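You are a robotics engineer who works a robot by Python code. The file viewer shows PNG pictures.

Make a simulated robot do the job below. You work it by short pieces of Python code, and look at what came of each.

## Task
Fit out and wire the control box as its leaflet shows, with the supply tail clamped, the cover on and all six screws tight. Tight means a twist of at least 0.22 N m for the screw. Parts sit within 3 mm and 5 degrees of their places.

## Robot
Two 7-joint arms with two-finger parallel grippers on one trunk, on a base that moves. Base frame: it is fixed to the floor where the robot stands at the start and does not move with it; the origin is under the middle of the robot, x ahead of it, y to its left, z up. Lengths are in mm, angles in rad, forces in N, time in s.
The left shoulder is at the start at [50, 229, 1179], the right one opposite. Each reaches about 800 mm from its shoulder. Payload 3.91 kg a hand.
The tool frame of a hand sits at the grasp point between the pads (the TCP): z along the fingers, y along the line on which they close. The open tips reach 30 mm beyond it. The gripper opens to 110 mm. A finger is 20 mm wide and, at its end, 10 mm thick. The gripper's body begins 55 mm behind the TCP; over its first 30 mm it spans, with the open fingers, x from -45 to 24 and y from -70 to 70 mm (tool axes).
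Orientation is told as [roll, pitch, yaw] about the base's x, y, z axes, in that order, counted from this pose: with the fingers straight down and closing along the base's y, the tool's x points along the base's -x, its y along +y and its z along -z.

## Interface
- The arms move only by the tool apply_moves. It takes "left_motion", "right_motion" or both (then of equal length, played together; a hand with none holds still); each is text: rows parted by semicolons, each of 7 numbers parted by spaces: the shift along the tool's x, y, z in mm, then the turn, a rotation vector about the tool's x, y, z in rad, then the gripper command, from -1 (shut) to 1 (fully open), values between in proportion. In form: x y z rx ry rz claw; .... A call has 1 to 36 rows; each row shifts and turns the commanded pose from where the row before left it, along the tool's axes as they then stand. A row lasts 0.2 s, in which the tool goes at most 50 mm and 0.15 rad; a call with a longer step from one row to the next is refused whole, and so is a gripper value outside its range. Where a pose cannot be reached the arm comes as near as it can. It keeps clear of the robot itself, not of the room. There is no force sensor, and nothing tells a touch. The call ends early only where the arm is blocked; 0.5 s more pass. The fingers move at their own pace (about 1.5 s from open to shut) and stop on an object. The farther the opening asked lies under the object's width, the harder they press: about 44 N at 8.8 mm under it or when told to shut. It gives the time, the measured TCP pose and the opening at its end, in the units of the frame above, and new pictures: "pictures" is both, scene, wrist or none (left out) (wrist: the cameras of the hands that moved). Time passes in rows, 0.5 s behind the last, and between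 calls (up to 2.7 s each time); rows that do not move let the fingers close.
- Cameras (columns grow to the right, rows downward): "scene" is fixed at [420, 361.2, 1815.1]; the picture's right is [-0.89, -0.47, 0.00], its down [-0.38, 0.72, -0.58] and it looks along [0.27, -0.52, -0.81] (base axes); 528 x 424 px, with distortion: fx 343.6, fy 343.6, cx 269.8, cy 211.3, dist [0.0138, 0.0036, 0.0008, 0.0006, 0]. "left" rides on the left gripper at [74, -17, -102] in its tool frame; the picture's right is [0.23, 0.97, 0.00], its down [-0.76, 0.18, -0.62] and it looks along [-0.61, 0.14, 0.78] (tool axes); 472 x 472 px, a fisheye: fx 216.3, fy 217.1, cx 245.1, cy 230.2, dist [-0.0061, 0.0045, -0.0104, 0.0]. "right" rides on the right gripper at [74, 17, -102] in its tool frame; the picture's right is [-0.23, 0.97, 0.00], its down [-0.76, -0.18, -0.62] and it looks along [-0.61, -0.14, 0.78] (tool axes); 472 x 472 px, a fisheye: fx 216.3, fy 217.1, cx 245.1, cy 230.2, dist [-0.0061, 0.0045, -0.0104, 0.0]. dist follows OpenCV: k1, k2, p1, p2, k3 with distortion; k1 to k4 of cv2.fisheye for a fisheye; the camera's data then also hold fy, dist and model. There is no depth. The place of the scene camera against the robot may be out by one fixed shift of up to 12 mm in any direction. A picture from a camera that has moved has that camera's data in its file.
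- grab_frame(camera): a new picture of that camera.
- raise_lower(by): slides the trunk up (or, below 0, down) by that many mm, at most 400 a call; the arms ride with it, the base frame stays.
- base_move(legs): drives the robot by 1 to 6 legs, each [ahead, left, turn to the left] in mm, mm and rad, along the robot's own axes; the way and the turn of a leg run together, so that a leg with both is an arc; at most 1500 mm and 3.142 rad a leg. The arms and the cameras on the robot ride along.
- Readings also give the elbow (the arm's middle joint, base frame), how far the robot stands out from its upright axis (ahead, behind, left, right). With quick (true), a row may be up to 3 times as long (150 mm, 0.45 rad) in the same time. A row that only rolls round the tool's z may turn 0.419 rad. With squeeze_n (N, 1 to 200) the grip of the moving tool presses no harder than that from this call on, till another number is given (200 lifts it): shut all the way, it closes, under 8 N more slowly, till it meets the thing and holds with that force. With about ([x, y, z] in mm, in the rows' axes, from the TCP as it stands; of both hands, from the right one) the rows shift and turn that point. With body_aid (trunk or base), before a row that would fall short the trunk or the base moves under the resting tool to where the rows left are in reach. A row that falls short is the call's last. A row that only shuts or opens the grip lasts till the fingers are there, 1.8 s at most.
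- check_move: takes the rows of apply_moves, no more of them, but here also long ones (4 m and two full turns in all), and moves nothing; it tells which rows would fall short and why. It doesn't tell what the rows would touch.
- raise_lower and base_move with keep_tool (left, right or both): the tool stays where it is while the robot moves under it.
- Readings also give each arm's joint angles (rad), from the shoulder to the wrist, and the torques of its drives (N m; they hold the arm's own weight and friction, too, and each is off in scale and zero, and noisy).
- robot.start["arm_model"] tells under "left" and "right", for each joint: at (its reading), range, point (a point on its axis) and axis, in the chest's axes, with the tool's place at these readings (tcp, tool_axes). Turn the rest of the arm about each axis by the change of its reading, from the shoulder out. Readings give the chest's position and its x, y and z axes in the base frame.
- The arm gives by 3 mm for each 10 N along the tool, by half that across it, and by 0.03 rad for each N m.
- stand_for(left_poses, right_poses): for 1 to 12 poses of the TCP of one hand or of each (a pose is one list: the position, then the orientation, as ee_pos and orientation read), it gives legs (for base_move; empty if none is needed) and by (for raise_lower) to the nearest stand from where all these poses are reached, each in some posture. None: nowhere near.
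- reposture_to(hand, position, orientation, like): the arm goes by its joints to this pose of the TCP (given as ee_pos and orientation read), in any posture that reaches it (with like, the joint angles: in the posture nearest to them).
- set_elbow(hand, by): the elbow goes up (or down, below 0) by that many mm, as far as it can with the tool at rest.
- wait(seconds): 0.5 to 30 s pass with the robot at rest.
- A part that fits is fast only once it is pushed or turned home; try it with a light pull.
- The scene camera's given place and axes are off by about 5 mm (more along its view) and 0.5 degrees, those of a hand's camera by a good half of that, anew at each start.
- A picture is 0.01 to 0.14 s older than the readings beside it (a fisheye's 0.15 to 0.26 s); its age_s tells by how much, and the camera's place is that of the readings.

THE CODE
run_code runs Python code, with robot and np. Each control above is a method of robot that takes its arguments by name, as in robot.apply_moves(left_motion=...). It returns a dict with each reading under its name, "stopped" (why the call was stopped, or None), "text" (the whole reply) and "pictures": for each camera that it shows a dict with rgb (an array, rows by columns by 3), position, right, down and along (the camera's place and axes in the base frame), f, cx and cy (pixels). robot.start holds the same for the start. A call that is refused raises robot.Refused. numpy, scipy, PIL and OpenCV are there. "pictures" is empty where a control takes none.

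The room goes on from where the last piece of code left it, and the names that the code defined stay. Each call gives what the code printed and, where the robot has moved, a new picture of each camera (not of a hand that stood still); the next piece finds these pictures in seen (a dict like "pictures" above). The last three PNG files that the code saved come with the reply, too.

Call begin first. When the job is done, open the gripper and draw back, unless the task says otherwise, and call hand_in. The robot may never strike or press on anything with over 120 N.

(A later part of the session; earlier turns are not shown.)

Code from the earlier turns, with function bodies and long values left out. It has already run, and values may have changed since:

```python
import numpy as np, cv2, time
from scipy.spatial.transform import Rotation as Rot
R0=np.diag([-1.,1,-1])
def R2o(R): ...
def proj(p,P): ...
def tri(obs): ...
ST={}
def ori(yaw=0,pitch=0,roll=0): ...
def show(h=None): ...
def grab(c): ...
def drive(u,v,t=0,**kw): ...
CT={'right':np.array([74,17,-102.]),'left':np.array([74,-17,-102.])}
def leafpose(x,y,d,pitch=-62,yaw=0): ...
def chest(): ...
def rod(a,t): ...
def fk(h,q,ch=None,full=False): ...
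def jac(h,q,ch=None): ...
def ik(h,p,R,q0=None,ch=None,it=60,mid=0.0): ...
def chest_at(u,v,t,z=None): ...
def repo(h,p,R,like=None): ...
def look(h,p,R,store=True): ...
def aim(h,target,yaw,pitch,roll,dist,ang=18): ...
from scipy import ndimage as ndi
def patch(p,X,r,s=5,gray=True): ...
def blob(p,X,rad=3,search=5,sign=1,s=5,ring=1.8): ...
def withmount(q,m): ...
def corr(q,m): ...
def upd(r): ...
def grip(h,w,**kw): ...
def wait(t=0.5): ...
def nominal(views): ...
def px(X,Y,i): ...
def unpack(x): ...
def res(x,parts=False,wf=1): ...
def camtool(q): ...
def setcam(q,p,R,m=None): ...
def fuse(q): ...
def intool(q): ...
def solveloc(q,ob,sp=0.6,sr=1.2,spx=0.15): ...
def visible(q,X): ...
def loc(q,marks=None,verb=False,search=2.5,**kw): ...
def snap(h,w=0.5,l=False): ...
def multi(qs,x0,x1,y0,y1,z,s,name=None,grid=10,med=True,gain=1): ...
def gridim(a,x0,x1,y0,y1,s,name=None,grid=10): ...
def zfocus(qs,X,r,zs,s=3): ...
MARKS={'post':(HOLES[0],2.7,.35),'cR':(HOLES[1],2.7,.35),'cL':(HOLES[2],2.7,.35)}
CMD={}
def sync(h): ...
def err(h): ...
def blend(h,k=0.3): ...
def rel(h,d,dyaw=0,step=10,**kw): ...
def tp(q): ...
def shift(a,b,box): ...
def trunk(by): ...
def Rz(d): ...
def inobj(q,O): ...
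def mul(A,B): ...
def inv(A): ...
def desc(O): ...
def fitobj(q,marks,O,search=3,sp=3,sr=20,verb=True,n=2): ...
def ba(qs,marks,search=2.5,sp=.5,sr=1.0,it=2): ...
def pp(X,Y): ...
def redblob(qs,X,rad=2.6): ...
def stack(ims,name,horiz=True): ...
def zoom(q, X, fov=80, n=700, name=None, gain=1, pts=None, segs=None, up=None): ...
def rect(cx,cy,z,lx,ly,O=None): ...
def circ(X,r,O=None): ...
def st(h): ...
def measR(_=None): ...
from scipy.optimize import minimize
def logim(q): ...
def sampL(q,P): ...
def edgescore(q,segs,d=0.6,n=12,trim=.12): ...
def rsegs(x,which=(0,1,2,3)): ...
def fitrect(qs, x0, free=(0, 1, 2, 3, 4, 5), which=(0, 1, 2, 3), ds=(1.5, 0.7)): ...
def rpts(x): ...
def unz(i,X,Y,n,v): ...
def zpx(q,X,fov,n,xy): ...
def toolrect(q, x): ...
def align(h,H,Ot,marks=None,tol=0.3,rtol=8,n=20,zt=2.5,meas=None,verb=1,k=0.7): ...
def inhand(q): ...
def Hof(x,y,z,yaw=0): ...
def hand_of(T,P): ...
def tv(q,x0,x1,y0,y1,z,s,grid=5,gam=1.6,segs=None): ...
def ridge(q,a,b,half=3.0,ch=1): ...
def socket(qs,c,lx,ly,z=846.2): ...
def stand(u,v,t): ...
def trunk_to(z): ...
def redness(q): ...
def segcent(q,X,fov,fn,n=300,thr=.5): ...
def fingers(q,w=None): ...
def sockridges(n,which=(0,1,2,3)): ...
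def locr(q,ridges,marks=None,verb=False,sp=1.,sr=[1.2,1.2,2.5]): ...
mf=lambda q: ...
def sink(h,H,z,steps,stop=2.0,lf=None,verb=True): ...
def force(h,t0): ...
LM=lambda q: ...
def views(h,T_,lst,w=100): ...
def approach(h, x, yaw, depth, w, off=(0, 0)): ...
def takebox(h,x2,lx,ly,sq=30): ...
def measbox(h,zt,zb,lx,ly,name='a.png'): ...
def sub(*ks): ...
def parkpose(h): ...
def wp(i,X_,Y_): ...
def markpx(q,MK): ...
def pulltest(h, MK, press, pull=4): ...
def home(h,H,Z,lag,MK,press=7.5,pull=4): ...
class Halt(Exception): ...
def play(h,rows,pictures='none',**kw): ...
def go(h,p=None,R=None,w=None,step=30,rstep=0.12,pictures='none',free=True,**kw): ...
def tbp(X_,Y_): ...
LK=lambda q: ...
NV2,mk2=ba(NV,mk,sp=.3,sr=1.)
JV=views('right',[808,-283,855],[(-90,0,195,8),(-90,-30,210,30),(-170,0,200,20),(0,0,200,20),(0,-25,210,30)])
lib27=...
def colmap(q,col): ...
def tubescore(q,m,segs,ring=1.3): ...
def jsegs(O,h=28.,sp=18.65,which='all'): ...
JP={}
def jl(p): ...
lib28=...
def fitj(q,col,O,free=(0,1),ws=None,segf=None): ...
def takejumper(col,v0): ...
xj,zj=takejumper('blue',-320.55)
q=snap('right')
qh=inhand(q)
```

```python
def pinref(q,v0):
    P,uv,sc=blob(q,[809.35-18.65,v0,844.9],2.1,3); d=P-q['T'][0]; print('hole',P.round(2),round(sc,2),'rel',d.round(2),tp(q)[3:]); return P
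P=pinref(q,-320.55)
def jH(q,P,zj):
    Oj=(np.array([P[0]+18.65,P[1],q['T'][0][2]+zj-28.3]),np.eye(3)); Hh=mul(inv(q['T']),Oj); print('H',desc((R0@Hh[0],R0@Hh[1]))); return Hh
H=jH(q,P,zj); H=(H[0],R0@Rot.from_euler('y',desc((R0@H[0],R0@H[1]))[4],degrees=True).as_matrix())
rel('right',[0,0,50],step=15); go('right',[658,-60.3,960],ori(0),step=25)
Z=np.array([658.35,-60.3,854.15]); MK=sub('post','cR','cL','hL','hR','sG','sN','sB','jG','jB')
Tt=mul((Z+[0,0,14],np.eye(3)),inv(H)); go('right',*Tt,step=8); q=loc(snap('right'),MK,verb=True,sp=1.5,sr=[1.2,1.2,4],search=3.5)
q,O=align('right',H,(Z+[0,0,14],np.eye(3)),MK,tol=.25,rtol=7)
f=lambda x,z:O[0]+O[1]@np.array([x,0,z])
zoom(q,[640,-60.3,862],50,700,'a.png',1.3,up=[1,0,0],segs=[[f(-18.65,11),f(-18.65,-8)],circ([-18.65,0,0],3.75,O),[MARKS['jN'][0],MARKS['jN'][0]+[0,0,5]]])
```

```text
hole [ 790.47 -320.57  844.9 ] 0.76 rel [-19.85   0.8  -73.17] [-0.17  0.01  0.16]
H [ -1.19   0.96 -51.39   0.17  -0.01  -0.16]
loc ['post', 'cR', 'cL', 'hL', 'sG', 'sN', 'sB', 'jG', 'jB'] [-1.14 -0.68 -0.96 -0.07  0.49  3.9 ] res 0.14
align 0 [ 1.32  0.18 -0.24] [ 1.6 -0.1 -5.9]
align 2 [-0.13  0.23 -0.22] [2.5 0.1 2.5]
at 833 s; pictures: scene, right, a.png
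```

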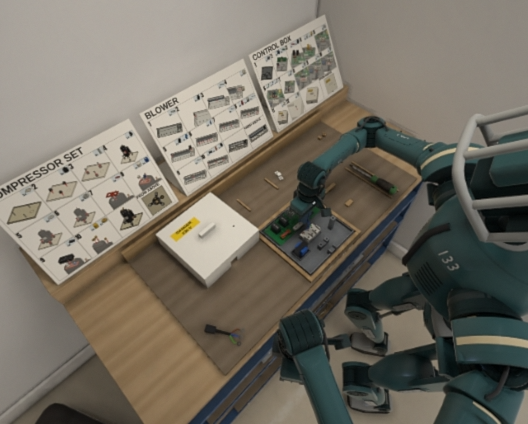

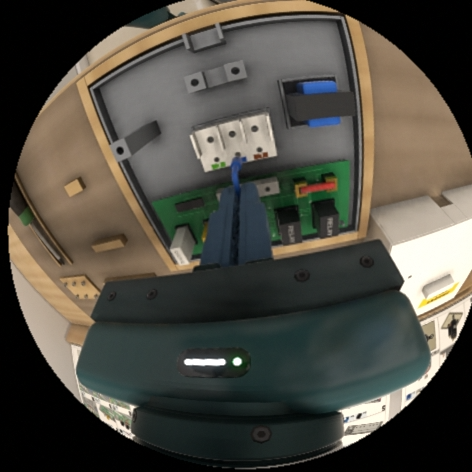

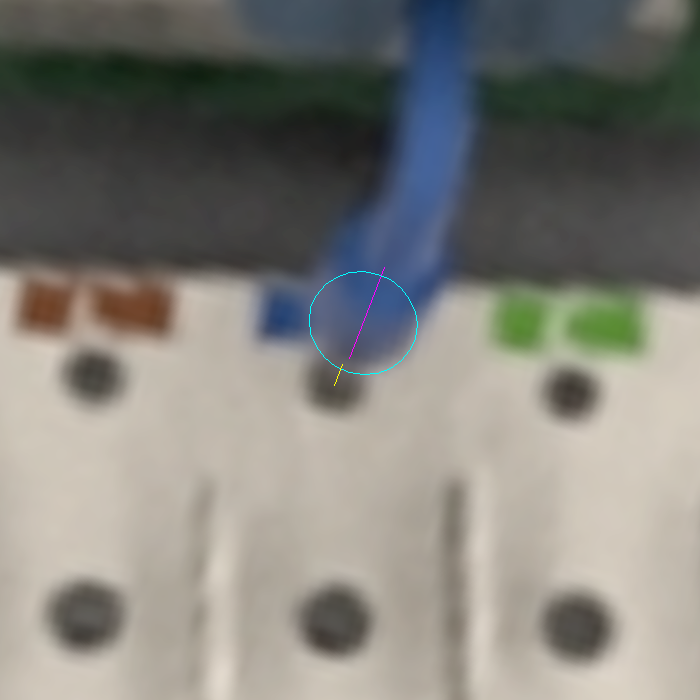

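```python
q,O=sink('right',H,Z,[O[0][2]-Z[2]-10,2,2,2,2,2,2,2],stop=4,lf=LK)
f=lambda x,z:O[0]+O[1]@np.array([x,0,z])
zoom(q,[640,-60.3,862],50,500,'a.png',1.3,up=[1,0,0],segs=[[f(-18.65,11),f(-18.65,-8)],circ([-18.65,0,0],3.75,O)])
```

```text
sink 4.2 [-0.17 -0.25 10.03] lag [-0.2  0.   0. ] F [-0.7 -0.3  0.7] w 2.4
sink 2.0 [ 0.15 -0.11  9.51] lag [0.  0.1 1.5] F [-0.1 -0.5  0.6] w 2.4
sink 2.0 [ 0.24 -0.19  6.96] lag [0.1 0.  1. ] F [ 0.4  0.  -1.6] w 2.4
sink 2.0 [-0.44  0.35  2.8 ] lag [-0.6  0.5 -1.2] F [-0.6 -0.4  1.1] w 2.4
sink 2.0 [-0.27  0.31  3.6 ] lag [-0.4  0.5  1.6] F [-0.2 -0.5  0.8] w 2.4
sink 2.0 [-0.24  0.43  0.25] lag [-0.4  0.7  0.3] F [-0.1 -0.1  2.7] w 2.4
sink 2.0 [-0.16  0.46  0.3 ] lag [-0.3  0.7  2.3] F [ 0.2 -0.3  4.5] w 2.4
sink 2.0 [-0.16  0.49  0.25] lag [-0.3  0.7  4.3] F [-0.5 -1.   7.8] w 2.4
at 838 s; pictures: scene, right, left, a.png
```

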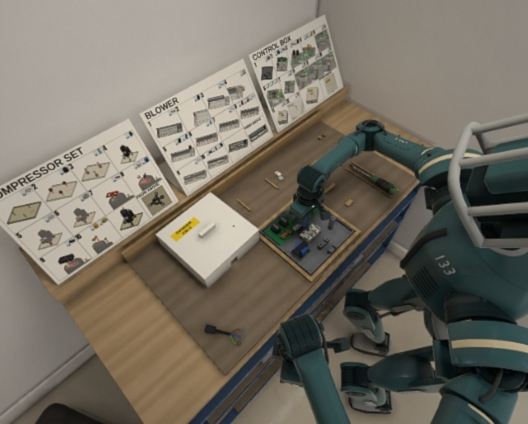

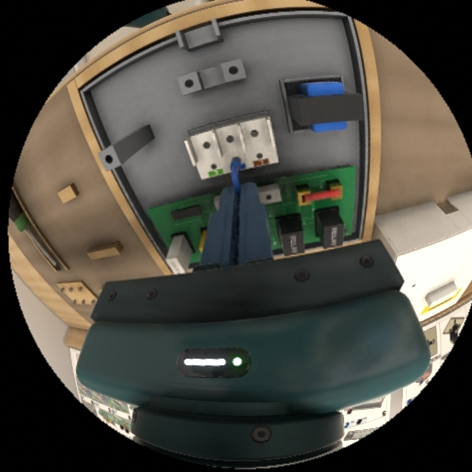

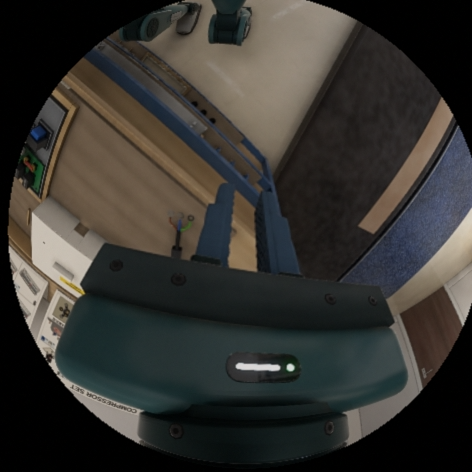

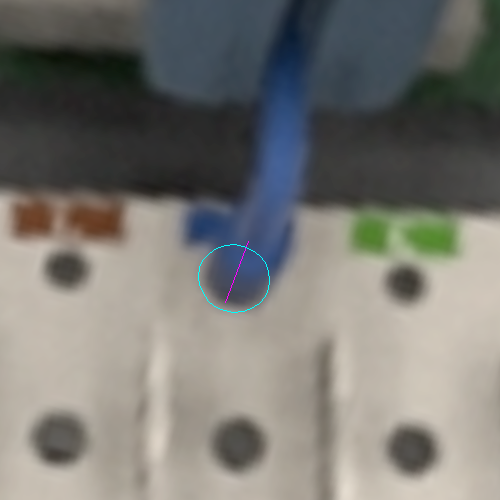

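```python
home('right',H,Z,3.5,MK,pull=3.5); grip('right',10); trunk(20); rel('right',[0,0,40],step=10)
exec(lib28.replace("O1,sc=fitj(q,col,O)","O1,sc=fitj(q,col,O,free=(1,))"))
def dojumper(col,v0,vz,mks):
    global H,Z,MK,q,O
    go('right',[780,v0,965],ori(0)); xj,zj=takejumper(col,v0); q=snap('right'); P=pinref(q,v0)
    H=jH(q,P,zj); H=Hof(*(R0@H[0]))
    if abs((R0@H[0])[1])>1.5 or abs((R0@H[0])[0])>3: raise Halt('odd hold')
    rel('right',[0,0,55],step=15); go('right',[658,vz,965],ori(0),step=25)
    Z=np.array([658.35,vz,854.15]); MK=sub(*mks)
    Tt=mul((Z+[0,0,14],np.eye(3)),inv(H)); go('right',Tt[0]+[0,0,14],Tt[1],step=8); q,O=align('right',H,(Z+[0,0,28],np.eye(3)),MK,tol=.7,rtol=7); trunk(-14)
    q,O=align('right',H,(Z+[0,0,14],np.eye(3)),MK,tol=.25,rtol=7)
    f=lambda x,z:O[0]+O[1]@np.array([x,0,z])
    zoom(q,[640,vz,862],50,500,'a.png',1.3,up=[1,0,0],segs=[[f(-18.65,11),f(-18.65,-8)],circ([-18.65,0,0],3.75,O)])
dojumper('brown',-280.55,-42.4,('post','cR','cL','sG','sN','sB','jG'))
```

```text
sink 4.0 [-0.16  1.17  0.17] lag [0.  0.3 3.9] F [-2.9 -0.6  8.7] w 2.4
pull: hand rose 2.2; against the box 1.90; F [  2.9   1.6 -16.8] px 2.2
seen [0.   0.85 0.  ] 0.068 [  3.6   -0.52 -38.01]
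seen [ 0.   -0.32  0.  ] 0.066 [ -0.55  -0.96 -38.69]
seen [ 0.   -0.17  0.  ] 0.068 [ -0.96   0.83 -38.48]
seen [ 0.   -0.12  0.  ] 0.065 [ -0.16   0.16 -38.32]
at grasp [  0.12  -0.07 -23.21] 0.068
w 2.6 [-22.32 -23.21 -23.2 ]
[-0.4 -0.4  1.4] [ 0.6  0.1 -0.9] 2.6
[-1.1 -1.8 -0.6] [ 0.5  0.3 -1.5] 2.6
[-0.   0.6  0.3] [ 0.6  0.  -0.6] 2.6
hole [ 791.09 -280.57  844.9 ] 0.69 rel [-18.68   0.48 -73.68] [0.01 0.05 0.13]
H [  0.02   0.48 -51.51  -0.01  -0.05  -0.13]
align 0 [1.21 0.26 2.04] [  0.5  -2.  -10.1]
align 1 [-0.36  0.35 -0.12] [ 0.  -2.  -0.1]
align 0 [-0.08  0.32 -0.12] [ 0.1 -1.6 -0.6]
align 4 [-0.03  0.21 -0.25] [ 0.1 -1.2 -0.4]
at 870 s; pictures: scene, right, left, a.png
```

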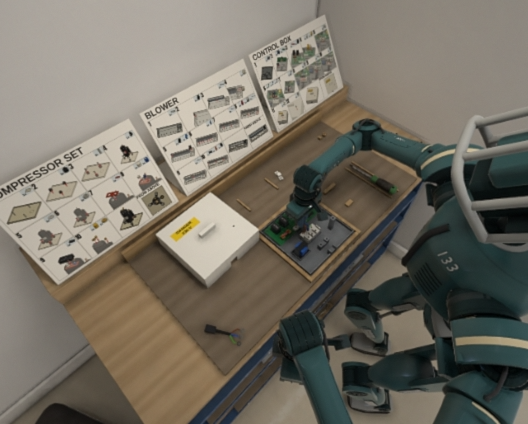

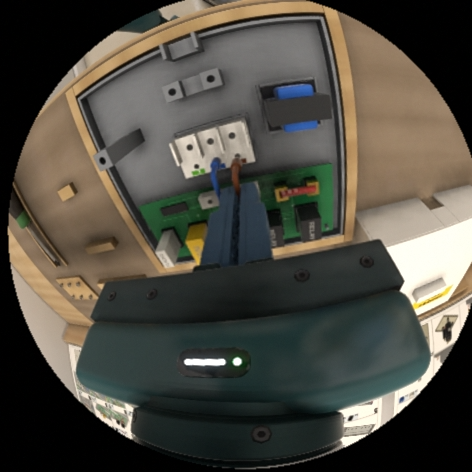

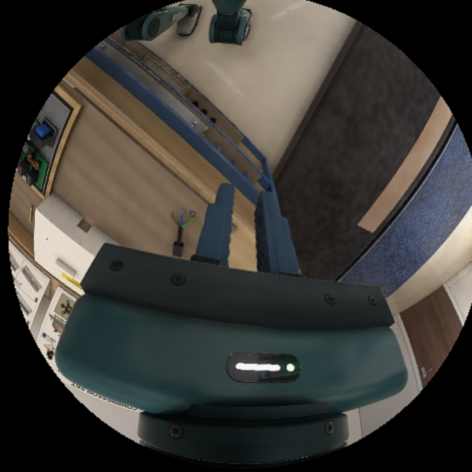

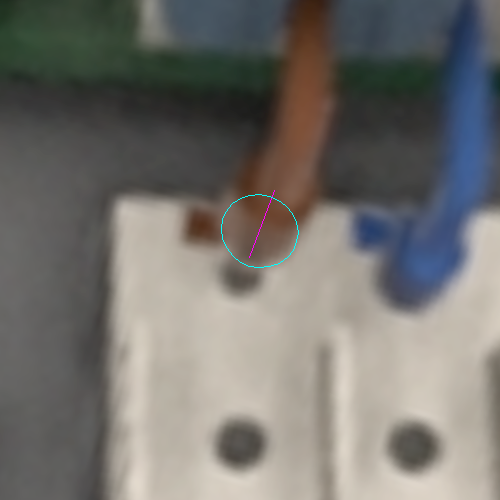

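```python
q,O=sink('right',H,Z,[O[0][2]-Z[2]-10,3,3,2,2,2,2,2,2],stop=7,lf=LK)
pulltest('right',MK,6.5,3.5)
```

```text
sink 4.3 [ 0.06 -0.23  9.57] lag [ 0.  -0.  -0.4] F [-0.5 -0.2  0.5] w 2.6
sink 3.0 [ 0.11 -0.36  8.74] lag [ 0.1 -0.1  1.7] F [-0.1 -0.6  1.2] w 2.6
sink 3.0 [ 0.3  -0.24  5.73] lag [ 0.2 -0.1  1.7] F [-0.2 -0.4  1.6] w 2.6
sink 2.0 [ 0.16 -0.18  1.85] lag [ 0.1 -0.  -0.2] F [ 0.  -0.2  0.1] w 2.6
sink 2.0 [ 0.26 -0.22  1.35] lag [0.3 0.  1.4] F [ 0.2  0.1 -0.7] w 2.6
sink 2.0 [0.11 0.13 0.29] lag [0.  0.3 2.3] F [-0.1  0.2  2.6] w 2.6
sink 2.0 [ 0.2   0.48 -0.18] lag [0.1 0.4 3.8] F [-0.2  1.   9. ] w 2.6
sink 2.0 [ 0.2   0.61 -0.19] lag [0.1 0.5 5.8] F [-0.3  1.  12.4] w 2.6
sink 2.0 [ 0.2   0.63 -0.25] lag [0.1 0.5 7.7] F [-0.5  0.4 15.4] w 2.6
pull: hand rose 1.3; against the box 3.24; F [  0.3  -0.5 -16.5] px 2.43
at 879 s; pictures: scene, right, left
```

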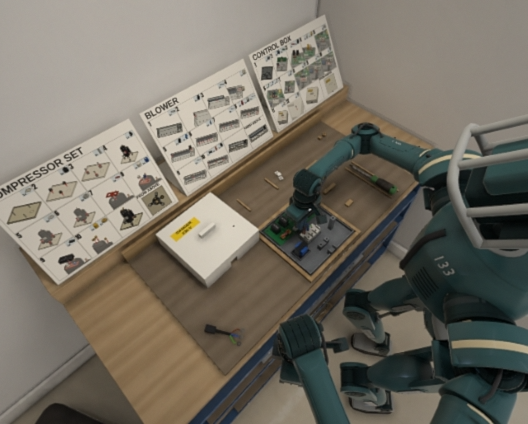

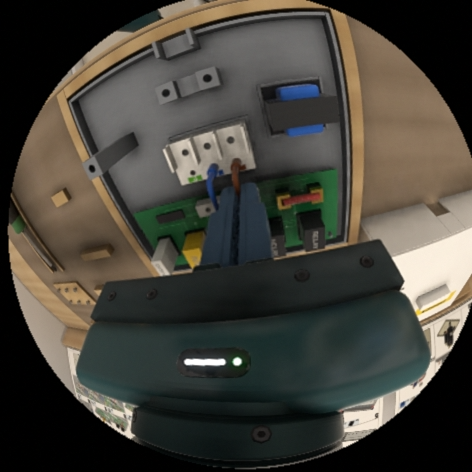

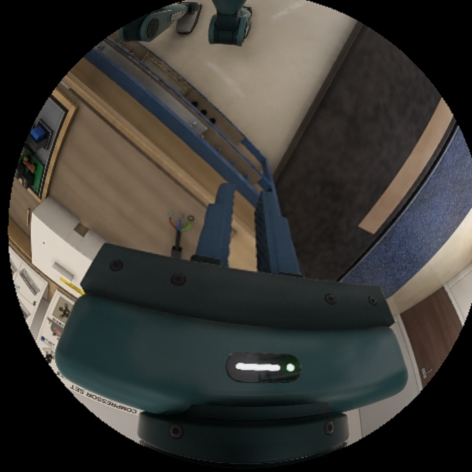

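```python
q,O=sink('right',H,Z,[3,3,3,3,3],stop=14,lf=LK)
zoom(q,[640,-42.4,862],50,500,'a.png',1.3,up=[1,0,0])
trunk(8); pulltest('right',MK,7,3.5)
```

```text
sink 3.0 [ 0.18  0.76 -0.13] lag [0.2 0.3 1.9] F [-0.9  0.4  5.6] w 2.6
sink 3.0 [ 0.22  0.85 -0.28] lag [0.2 0.3 4.8] F [-2.1 -1.  12.3] w 2.6
sink 3.0 [ 0.2   0.98 -0.24] lag [0.  0.4 7.8] F [-2.2 -1.9 17.2] w 2.6
sink 3.0 [ 0.24  1.11 -0.17] lag [-0.1  0.5 10.9] F [-3.5 -3.5 24.2] w 2.6
sink 3.0 [ 0.48  1.1  -0.9 ] lag [ 0.   0.4 13.2] F [-3.1 -3.9 26. ] w 2.6
pull: hand rose 1.9; against the box 4.15; F [  1.6   0.2 -15.3] px 3.23
at 886 s; pictures: scene, a.png
```

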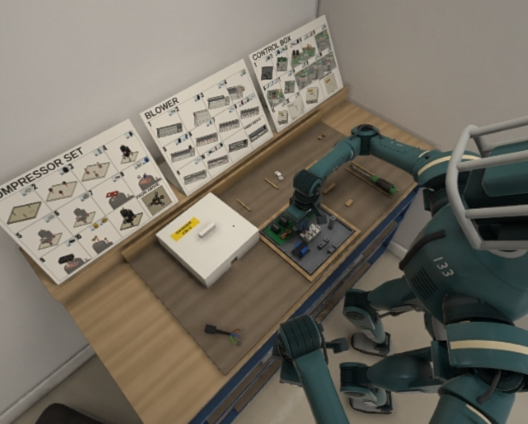

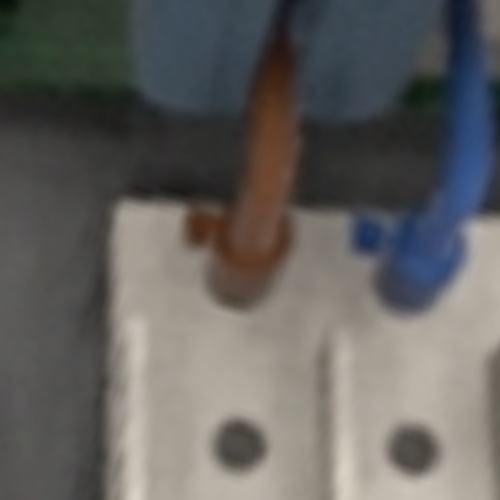

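```python
q,O=sink('right',H,Z,[2],stop=14,lf=LK); grip('right',9); trunk(20); rel('right',[0,0,40],step=10)
dojumper('green',-240.55,-78.2,('post','cR','cL','sG','sN','sB'))
```

```text
sink 2.0 [ 0.47  0.77 -2.31] lag [-0.1 -0.   1.9] F [0.2 1.  4.5] w 2.6
seen [ 0.   -0.14  0.  ] 0.12 [  0.39   0.25 -38.68]
at grasp [ -0.14   0.67 -22.5 ] 0.119
w 2.4 [-22.68 -22.5  -22.5 ]
[ 0.4 -0.   0.6] [-0.2 -0.2  0. ] 2.4
[-0.1 -0.3  1. ] [ 0.5  0.2 -0.9] 2.4
[-0.2  0.8  1.1] [ 0.7  0.3 -1.6] 2.4
hole [ 790.15 -239.33  844.9 ] 0.78 rel [-18.78   0.7  -74.96] [-0.    0.06  0.18]
H [ -0.08   0.7  -50.8    0.    -0.06  -0.18]
align 0 [0.05 0.64 0.06] [ 2.   0.2 -7.4]
align 3 [ 0.11  0.54 -0.07] [2.  2.3 0.3]
align 0 [-0.08  0.46  0.46] [ 1.4  3.1 -0.8]
align 15 [-0.12  0.27  0.39] [ 2.   2.3 -0.5]
at 924 s; pictures: scene, right, left, a.png
```

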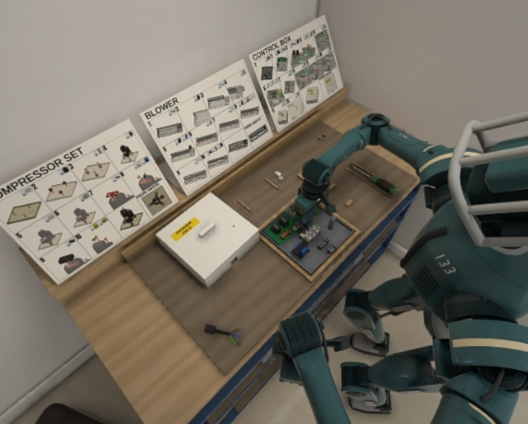

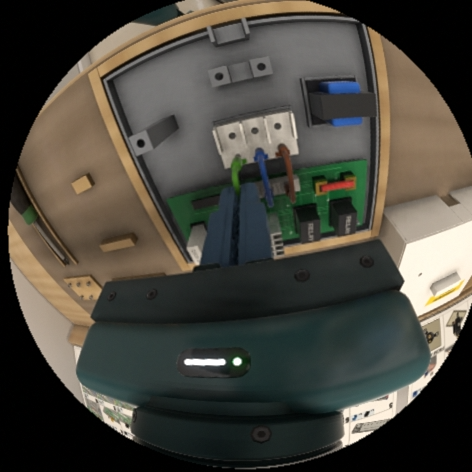

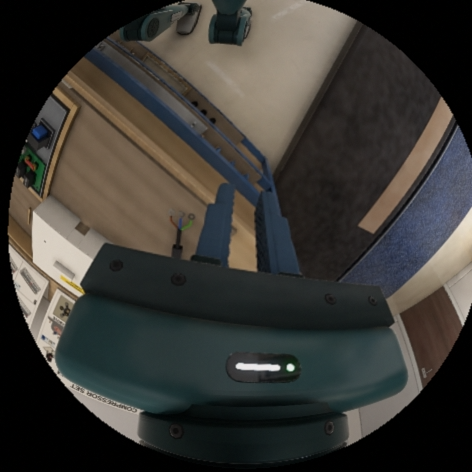

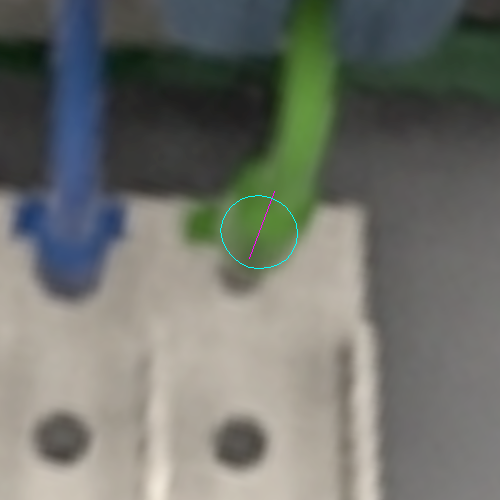

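```python
q,O=sink('right',H,Z,[O[0][2]-Z[2]-10,3,3,2,2,2,2,2,2],stop=7,lf=LK)
trunk(4); grip('right',9); trunk(20); rel('right',[0,0,45],step=10); grip('right',100)
JW=views('right',[658,-60,865],[(-90,-30,230,38),(-180,-25,230,35),(-250,-35,235,40)]); MK=sub('post','cR','cL','sG','sN','sB'); JW=[LK(x) for x in JW]
def jl2(v_): return [np.array([s_[0],s_[1]]) for s_ in jsegs((np.array([658.35,v_,882.45]),np.eye(3)))[:1]]+[circ([639.7,v_,854.2],3.75),circ([677,v_,854],3.75)]
stack([zoom(x,[658,-60,865],75,600,None,1.4,segs=sum([jl2(v_) for v_ in(-42.4,-60.3,-78.2)],[])) for x in JW],'a.png')
```

```text
sink 3.6 [-0.76  0.48  9.53] lag [-0.9  0.8 -0.5] F [-0.4 -0.3  0.6] w 2.4
sink 3.0 [0.38 0.43 8.94] lag [0.2 0.7 1.9] F [-0.2 -0.9  1. ] w 2.4
sink 3.0 [ 0.26 -0.01  4.87] lag [0.1 0.2 0.9] F [-0.1 -0.4  0.9] w 2.4
sink 2.0 [0.32 0.04 2.74] lag [0.2 0.3 0.7] F [ 0.4  0.8 -2. ] w 2.4
sink 2.0 [ 0.41 -0.03  1.82] lag [0.3 0.2 1.8] F [-0.3 -0.4  2.4] w 2.4
sink 2.0 [ 0.55 -0.02  1.  ] lag [0.3 0.2 3. ] F [-0.5 -1.   7. ] w 2.4
sink 2.0 [0.55 0.16 0.82] lag [0.4 0.3 4.8] F [-0.8 -1.1 10.6] w 2.4
sink 2.0 [0.57 0.59 0.83] lag [0.4 0.6 6.8] F [-0.2 -1.1 15.1] w 2.4
sink 2.0 [0.59 0.87 0.84] lag [0.4 0.8 8.8] F [-0.4 -2.1 20. ] w 2.4
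NOTE right off by [  2.9   3.5   8.7  38.9 -53.   -3.9]
at 946 s; pictures: scene, right, a.png
```

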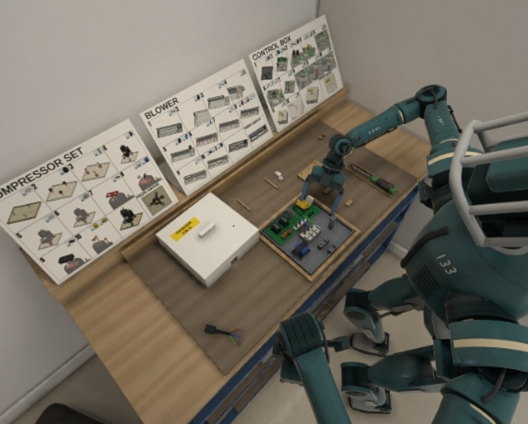

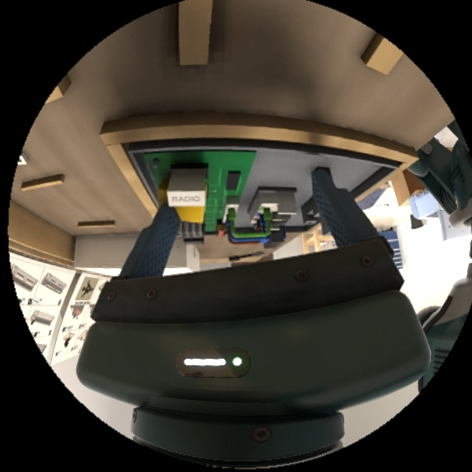

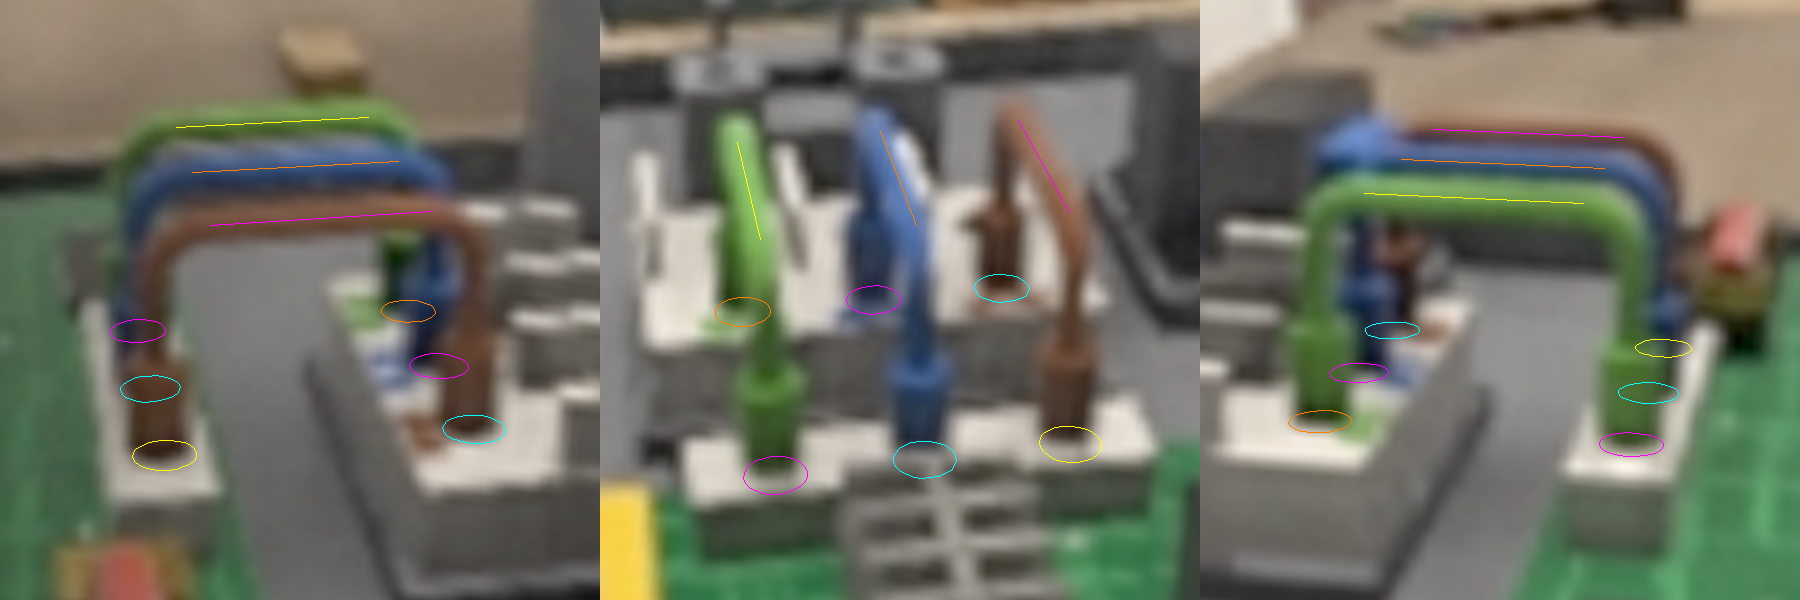

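```python
print(err('right'))
for x in JW:
    p,R=x['T']; print(tp(x),[ (p+R@np.array([a,b*55,30])).round() for a in(10,-10) for b in(1,-1)])
rel('right',[0,0,60],step=12); print(err('right')); go('right',[680,-150,1000],ori(-170)); go('right',[680,-80,975],ori(-80)); go('right',[690,-65,960],ori(0)); q=snap('right'); q=loc(q,MK,verb=True,sp=1.5,sr=[1.2,1.2,4],search=3.5)
tv(q,515,780,-190,72,856,3.4,0,1.3).save('a.png')
stack([zoom(JV[1],[809,-240.5,855],60,500,None,1.4,segs=[circ([809.35+s_*18.65,-240.55,844.9],3.75) for s_ in(1,-1)]),zoom(JW[2],[658,-78,865],60,500,None,1.4)],'b.png')
```

```text
[  2.829   3.025   8.613  36.091 -54.206  -5.851]
[674.17  31.39 906.25  -0.7  -31.06 -88.94] [array([729.,  25., 875.]), array([619.,  24., 876.]), array([729.,   8., 885.]), array([619.,   7., 886.])]
[739.94 -73.04 918.95  -0.19 -24.68 179.6 ] [array([ 736., -128.,  887.]), array([737., -18., 888.]), array([ 718., -128.,  896.]), array([719., -18., 896.])]
[ 681.24 -161.02  895.67   -4.52  -35.78  112.22] [array([ 628., -170.,  862.]), array([ 732., -133.,  869.]), array([ 622., -155.,  874.]), array([ 725., -118.,  881.])]
[ 0.8    1.786 -1.087  2.094 -5.339 -1.662]
loc ['post', 'cR', 'cL', 'sG', 'sN', 'sB'] [ 0.03 -0.12 -0.22 -0.04  0.13  3.97] res 0.16
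at 957 s; pictures: scene, right, a.png, b.png
```

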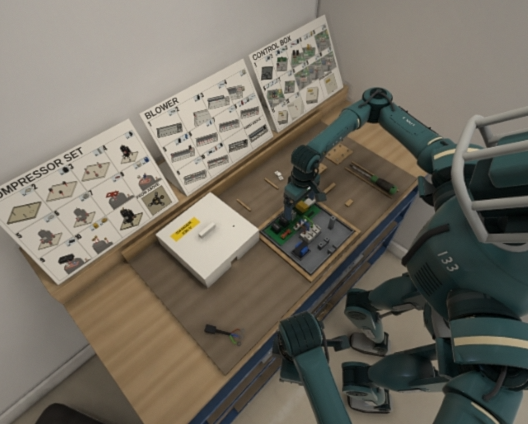

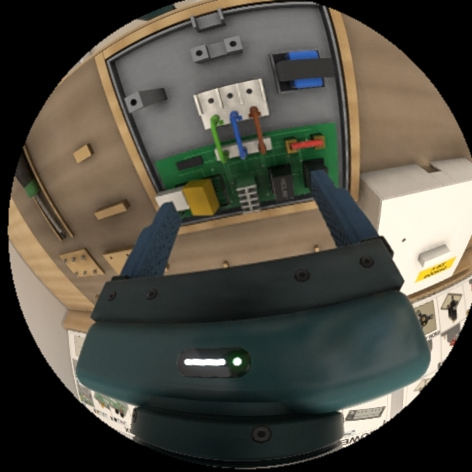

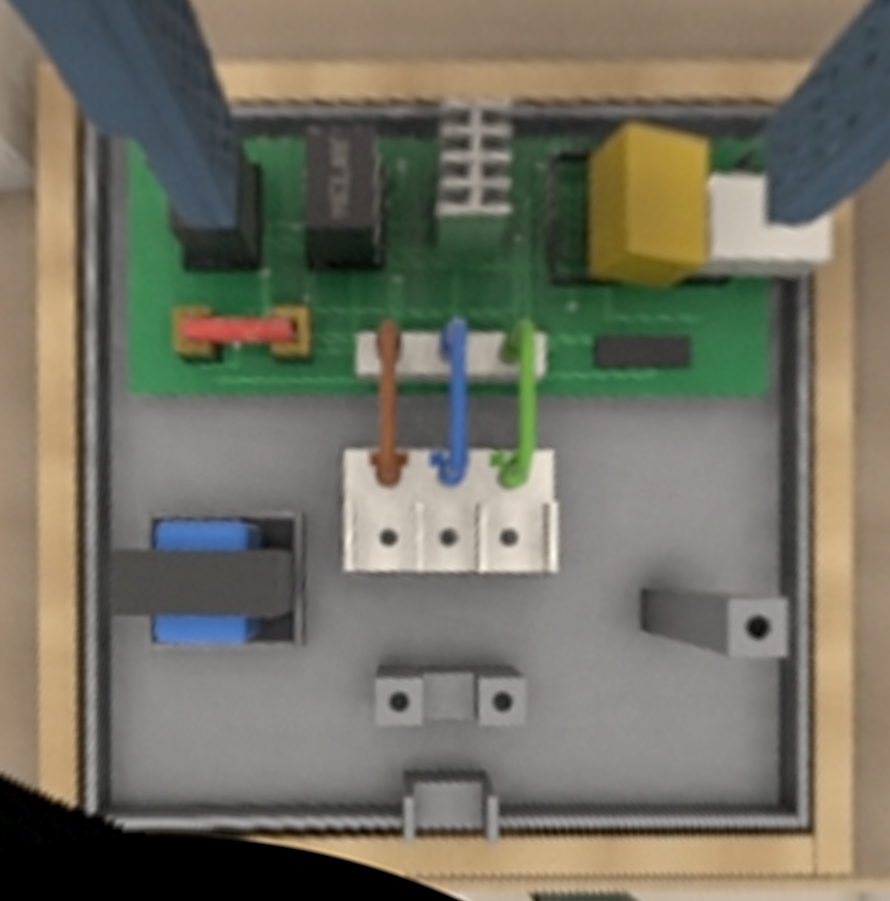

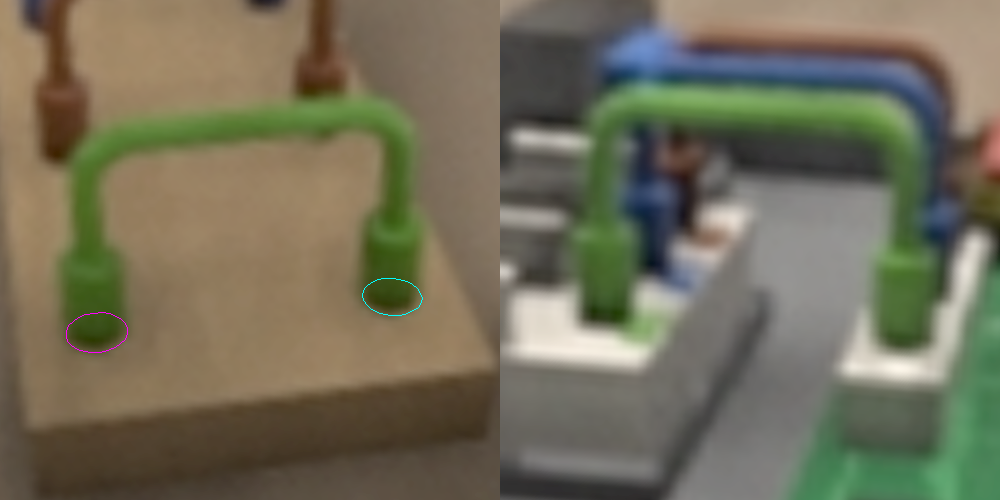

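```python
lib29=r'''
OBS={'post':(591,608,-138,-122,898),'trafo':(589,630,-14,33,876),'pcbparts':(700,741,-175,23,890),'jump':(635,682,-83,-38,886),'tb':(611,649,-92,-29,864),
     'box':(515,780,-190,72,861),'cover':(725,975,65,305,902),'handle':(845,880,135,215,920),'ledge':(975,1100,-760,700,900),'table':(490,1100,-760,700,850)}
def hull(h,w):
    P=[[x,s*(w/2+t),z] for x in(-10,10) for s in(1,-1) for t,z in((0,30),(10,30),(0,10),(14,10),(0,-15),(16,-15),(0,-40),(18,-40))]
    P+=[[x,y,z] for x in(-45,-10,24) for y in(-70,-35,0,35,70) for z in(-55,-85)]
    c=CT[h]; P+=[list(c+[a,b,d]) for a in(-20,25) for b in(-22,22) for d in(-20,18)]
    return np.array(P,float)
def clearance(h,p0,Ra,p1,R1,w,extra=None,skip=()):
    P=hull(h,w) if extra is None else np.vstack([hull(h,w),extra]); rv=Rot.from_matrix(Ra.T@R1).as_rotvec(); worst=(999,None)
    for t in np.linspace(0,1,25):
        W=P@(Ra@Rot.from_rotvec(rv*t).as_matrix()).T+p0+(np.array(p1)-p0)*t
        for n,(a,b,c,d,z) in OBS.items():
            if n in skip: continue
            m=(W[:,0]>a-12)&(W[:,0]<b+12)&(W[:,1]>c-12)&(W[:,1]<d+12)
            if m.any() and W[m,2].min()-z<worst[0]: worst=(round(float(W[m,2].min()-z),1),n)
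    return worst
def safe(h,p,R,w=None,extra=None,margin=8,skip=(),**kw):
    ww=max(ST[h+'_gripper_width'],w or 0); c=clearance(h,*CMD[h],np.array(p,float),R,ww,extra,skip)
    if c[0]<margin: raise Halt('too close %s'%(c,))
    return go(h,p,R,w=w,**kw)
def views(h,T_,lst,w=100,margin=8):
    out=[]
    for yaw,pitch,dist,ang in lst:
        p,R=aim(h,T_,yaw,pitch,0,dist,ang)
        try: safe(h,p,R,w=w,margin=margin); out.append(snap(h))
        except Halt as e: print('skip',yaw,p.round(),str(e)[:120])
    return out
'''
exec(lib29); open('lib.py','a').write(lib29)
MK=sub('post','cR','cL','sG','sN','sB')
CV=views('right',[720,-130,860],[(0,0,205,5),(0,-20,235,28),(-90,0,220,20),(-180,0,220,18),(-180,-15,245,28),(-250,0,225,22)]); CV=[LK(x) for x in CV]; print([x.get('loc',[None])[0] for x in CV])
stack([zoom(x,[720,-130,860],110,560,None,1.3) for x in CV[:3]],'a.png'); stack([zoom(x,[720,-130,860],110,560,None,1.3) for x in CV[3:]],'b.png')
```

```text
[None, array([-0.375, -0.113,  0.168, -0.407, -0.235,  2.62 ]), array([-0.232,  1.801, -0.598,  0.486,  0.233,  3.375]), array([-0.603,  0.791, -0.591,  0.123, -0.243,  2.133]), array([-0.5  , -0.194,  0.613,  0.01 ,  0.095,  0.434]), array([-1.396,  2.533, -1.767, -0.19 ,  0.091,  0.653])]
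at 973 s; pictures: scene, right, a.png, b.png
```

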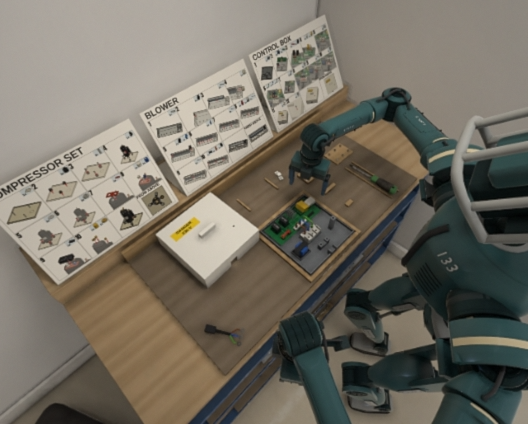

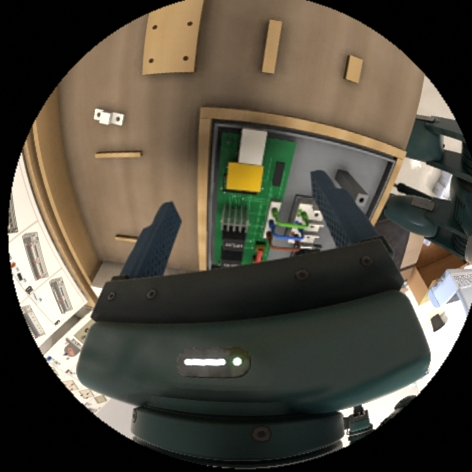

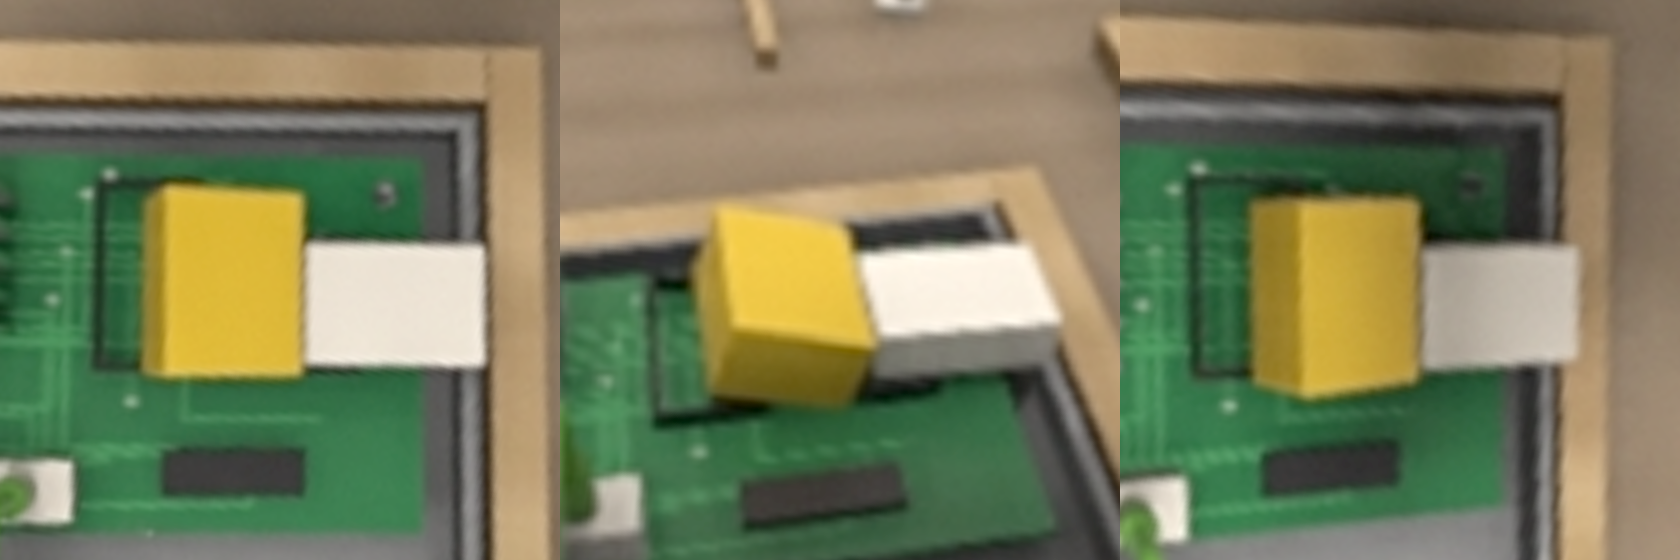

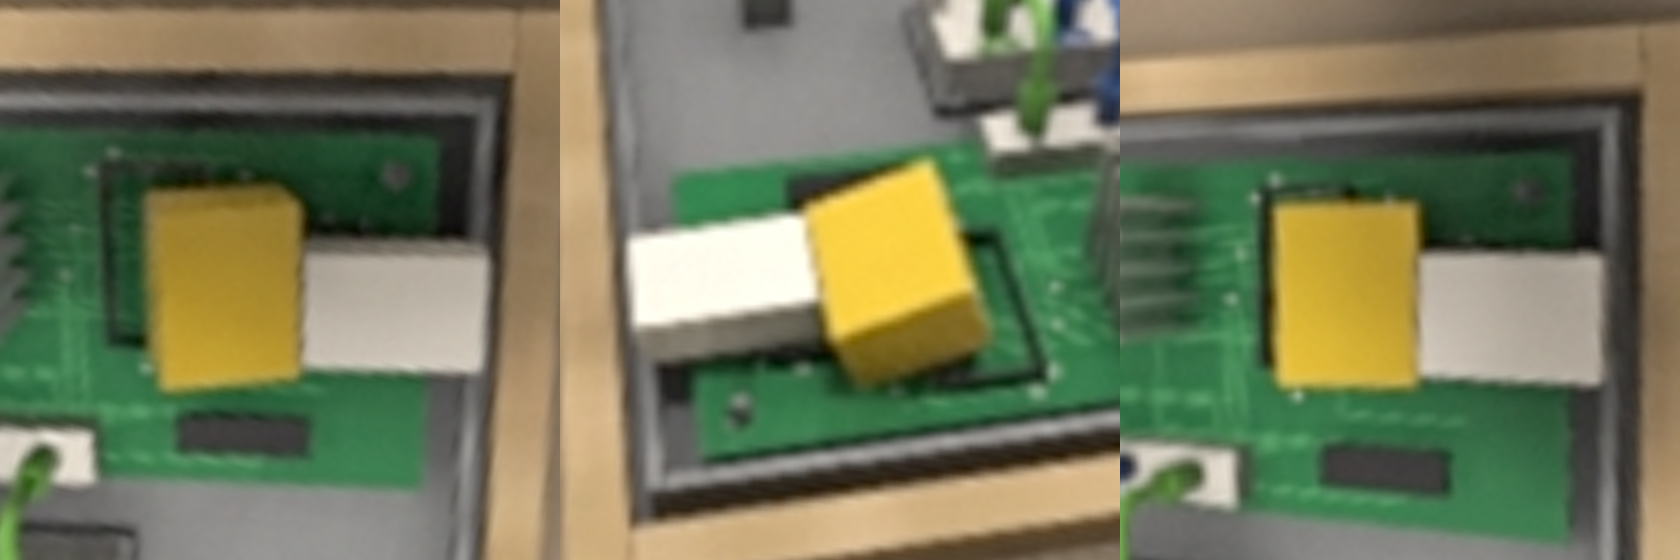

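```python
Xc=[720,-130,860]
def tq(d): return np.array([tri([(CV[i],zpx(CV[i],Xc,110,560,(c[k][0]%560,c[k][1]))) for i,c in d.items()])[0] for k in range(4)])
Yc=tq({0:[(165,186),(304,194),(303,376),(164,379)],1:[(719,202),(851,224),(874,347),(727,334)],2:[(1302,198),(1419,200),(1420,380),(1308,398)],3:[(149,205),(302,208),(299,379),(161,391)],4:[(973,289),(829,334),(803,204),(932,156)],5:[(1275,206),(1420,204),(1418,388),(1276,387)]})
Wc=tq({0:[(306,241),(486,243),(486,366),(306,368)],1:[(862,254),(1027,243),(1060,321),(876,334)],2:[(1423,242),(1578,245),(1578,357),(1424,367)],3:[(305,254),(491,256),(484,373),(303,369)],5:[(1421,253),(1602,253),(1602,385),(1421,381)]})
for Pc in(Yc,Wc):
    ez=(Pc[1]+Pc[2]-Pc[0]-Pc[3])/2; ex=(Pc[0]+Pc[1]-Pc[2]-Pc[3])/2; print(Pc,np.linalg.norm(ez),np.linalg.norm(ex),np.degrees(np.arctan2(ez[2],-ez[1])),ex/np.linalg.norm(ex))
show('right')
```

```text
[[ 735.947 -107.726  870.043]
 [ 735.303 -134.504  861.507]
 [ 699.798 -134.009  861.214]
 [ 699.481 -107.673  869.788]] 27.901168684115767 35.987979506214366 -17.855734225628805 [ 1.    -0.008  0.008]
[[ 726.359 -135.065  860.901]
 [ 726.067 -170.283  859.475]
 [ 702.075 -170.186  859.903]
 [ 701.956 -134.735  861.571]] 35.368677215655985 24.205294759808964 -2.5073310838396208 [ 1.    -0.009 -0.023]
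right [ 723.6 -138.9  965.8] rpy [ -0.1   0.  110.2] w 99.6 q [ 1.42  1.17 -1.42  1.97 -1.62  1.6   2.61] el [ 649. -429. 1146.]
at 973 s; pictures: none, as the robot has not moved
```

```python
def lying(Pc,th,hh):
    ez=(Pc[1]+Pc[2]-Pc[0]-Pc[3]); ez/=np.linalg.norm(ez); ex=(Pc[0]+Pc[1]-Pc[2]-Pc[3]); ex-=ez*(ex@ez); ex/=np.linalg.norm(ex); ey=np.cross(ez,ex)
    return Pc.mean(0)-np.sign(ey[2])*ey*th/2-ez*hh/2,np.c_[ex,ey,ez]
OY=lying(Yc,17.3,28); OW=lying(Wc,11.3,35.4); print(desc(OY),desc(OW))
Rg=ori(-90-.4,58); G=np.array([717.6,-119,852.])-Rg@np.array([-10,0,30]); HY=mul(inv((G,Rg)),OY)
Te=mul((np.array([900,-290,832.3]),Rz(90)),inv(HY)); print(G,Te[0],np.degrees(R2o(Te[1])))
P=hull('right',43); print('low start',np.sort((P@Rg.T+G)[:,2])[:14].round(),'\nlow end',np.sort((P@Te[1].T+Te[0])[:,2])[:14].round())
print(ik('right',G,Rg,q0=[1.4,1.2,-1.4,2,-1.6,1.5,0]),ik('right',*Te,q0=[1.4,1.2,-1.4,2,-1.6,1.5,-2]))
safe('right',[720,-150,985],ori(-170),w=43); safe('right',[718,-150,975],ori(-90,20)); safe('right',G+[0,0,60],Rg); show('right'); grip('right',43)
q=snap('right'); zoom(q,OY[0]+[0,-12,0],110,600,'a.png',1.3,segs=[np.vstack([Yc,Yc[:1]]),np.vstack([Wc,Wc[:1]])],up=[1,0,0])
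```

```text
[ 717.8  -105.    861.7   107.86   -0.42   -0.49] [ 714.03 -134.64  855.59   92.51    1.28   -0.08]
[ 717.459 -139.142  876.378] [ 875.557 -289.94   860.296] [  0.07  -49.855  -0.48 ]
low start [852. 852. 852. 852. 863. 863. 863. 863. 867. 867. 867. 867. 867. 869.] 
low end [833. 833. 833. 833. 839. 839. 846. 846. 846. 846. 849. 849. 849. 849.]
(array([ 0.961,  1.504, -1.571,  1.908, -0.406,  0.408, -1.691]), 0.0008076183761266608) (array([ 1.079,  1.466, -1.651,  1.868, -2.842,  0.881, -1.417]), 6.771643735769942)
right [ 718.1 -140.1  935.2] rpy [  0.1  58.2 -90.2] w 43.5 q [ 1.    1.6  -1.45  2.01 -0.61  0.48 -1.39] el [ 563. -527. 1158.]
at 981 s; pictures: scene, right, a.png
```

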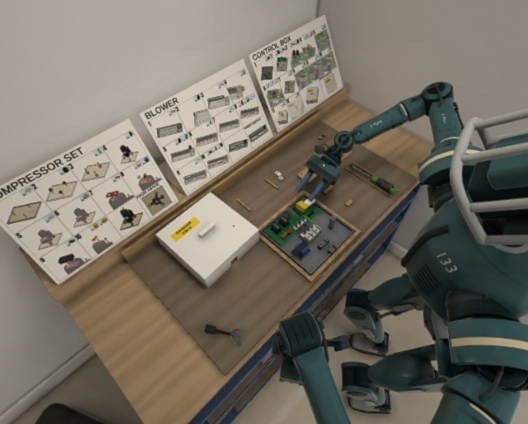

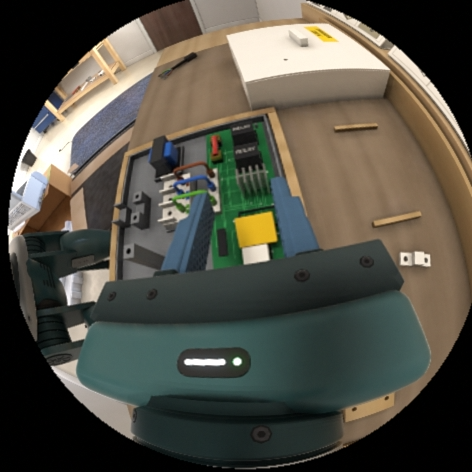

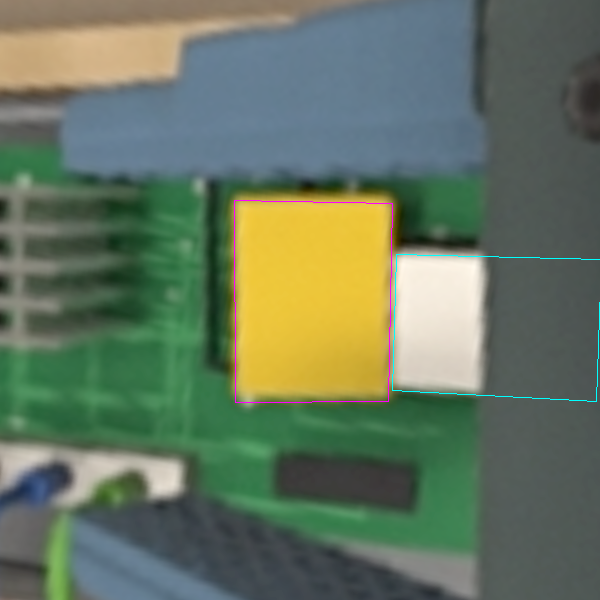

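```python
Rg=ori(-90.4,62); G=np.array([718,-126,852.5])-Rg@np.array([-10,0,30]); HY=mul(inv((G,Rg)),OY)
print('low start',np.sort((P@Rg.T+G)[:,2])[:14].round())
for pl,yw_ in(([900,-290],60),([900,-290],45),([900,-290],30),([900,-290],130),([660,-330],0),([560,-300],180)):
    Te=mul((np.r_[pl,832.3],Rz(yw_)),inv(HY)); W=P@Te[1].T+Te[0]; qq,e=ik('right',*Te,q0=[1.4,1.2,-1.4,2,-1.9,1.3,-1.8]); print(pl,yw_,np.degrees(R2o(Te[1])).round(),qq.round(2),round(e,1),W[np.argsort(W[:,2])[[0,4,6]]].round().tolist())
```

```text
low start [852. 852. 852. 852. 862. 862. 862. 862. 862. 862. 862. 862. 862. 870.]
[900, -290] 60 [  0. -46. -30.] [ 1.18  1.24 -1.61  1.76 -2.59  1.39 -1.22] 0.0 [[874.0, -311.0, 841.0], [860.0, -307.0, 855.0], [889.0, -258.0, 855.0]]
[900, -290] 45 [  0. -46. -45.] [ 1.21  1.12 -1.6   1.62 -2.49  1.57 -1.08] 0.0 [[870.0, -304.0, 841.0], [857.0, -296.0, 855.0], [897.0, -256.0, 855.0]]
[900, -290] 30 [  0. -46. -60.] [ 1.23  1.   -1.59  1.43 -2.39  1.7  -0.96] 0.0 [[867.0, -295.0, 841.0], [857.0, -285.0, 855.0], [906.0, -257.0, 855.0]]
[900, -290] 130 [  0. -46.  40.] [ 1.2   1.62 -1.74  1.66 -1.48  0.23 -2.98] 61.7 [[911.0, -321.0, 841.0], [902.0, -334.0, 855.0], [866.0, -290.0, 855.0]]
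[660, -330] 0 [  0. -46. -90.] [ 1.27  1.21 -1.79  2.08 -1.94  1.99 -0.01] 1.4 [[629.0, -318.0, 841.0], [625.0, -304.0, 855.0], [682.0, -304.0, 855.0]]
[560, -300] 180 [  0. -46.  90.] [ 2.08  2.55 -2.21  2.3  -1.48  1.31 -2.98] 265.9 [[591.0, -312.0, 841.0], [595.0, -326.0, 855.0], [538.0, -326.0, 855.0]]
at 981 s; pictures: none, as the robot has not moved
```

```python
go('right',G+[0,0,30],Rg,step=8); q=snap('right'); print(tp(q)[:3]-G); t0=np.array(ST['right_joint torques'])
for dz in (15,8,4,3):
    rel('right',[0,0,-dz],step=4); e=err('right'); print(e.round(1),force('right',t0).round(1))
    if e[2]>2.8: raise Halt('touch')
qa=snap('right'); print(grip('right',0,squeeze_n=30)); qb=snap('right'); print(err('right').round(1))
rel('right',[0,3,6],step=3); rel('right',[0,0,50],step=10); q=snap('right'); print(ST['right_gripper_width'])
def boxl(O,lx,ly,lz): return [rect(0,0,0,lx,ly,O),rect(0,0,lz,lx,ly,O)]
stack([zoom(x,mul(x['T'],HY)[0]+[0,-14,0],90,500,None,1.3,segs=boxl(mul(x['T'],HY),35.2,17.3,28),up=[1,0,0]) for x in(qa,qb,q)],'a.png')
```

```text
[ 0.242  0.693 31.656]
[-0.6 -0.6  0.6 -2.5 -0.2 -2.5] [ 0.  -0.3  0.6]
[-0.4 -0.3 -0.5 -1.5 -0.2 -2.5] [0.3 0.2 0.3]
[-1.3  1.5 -0.2 -1.5  0.3 -1.6] [ 0.3  0.9 -0.1]
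[-2.3  0.6 -0.  -1.5 -0.2 -2.5] [ 0.7  0.9 -0.3]
35.0
[-2.4  0.6  0.1 -1.5 -0.2 -2.5]
35.0
at 991 s; pictures: scene, right, a.png
```

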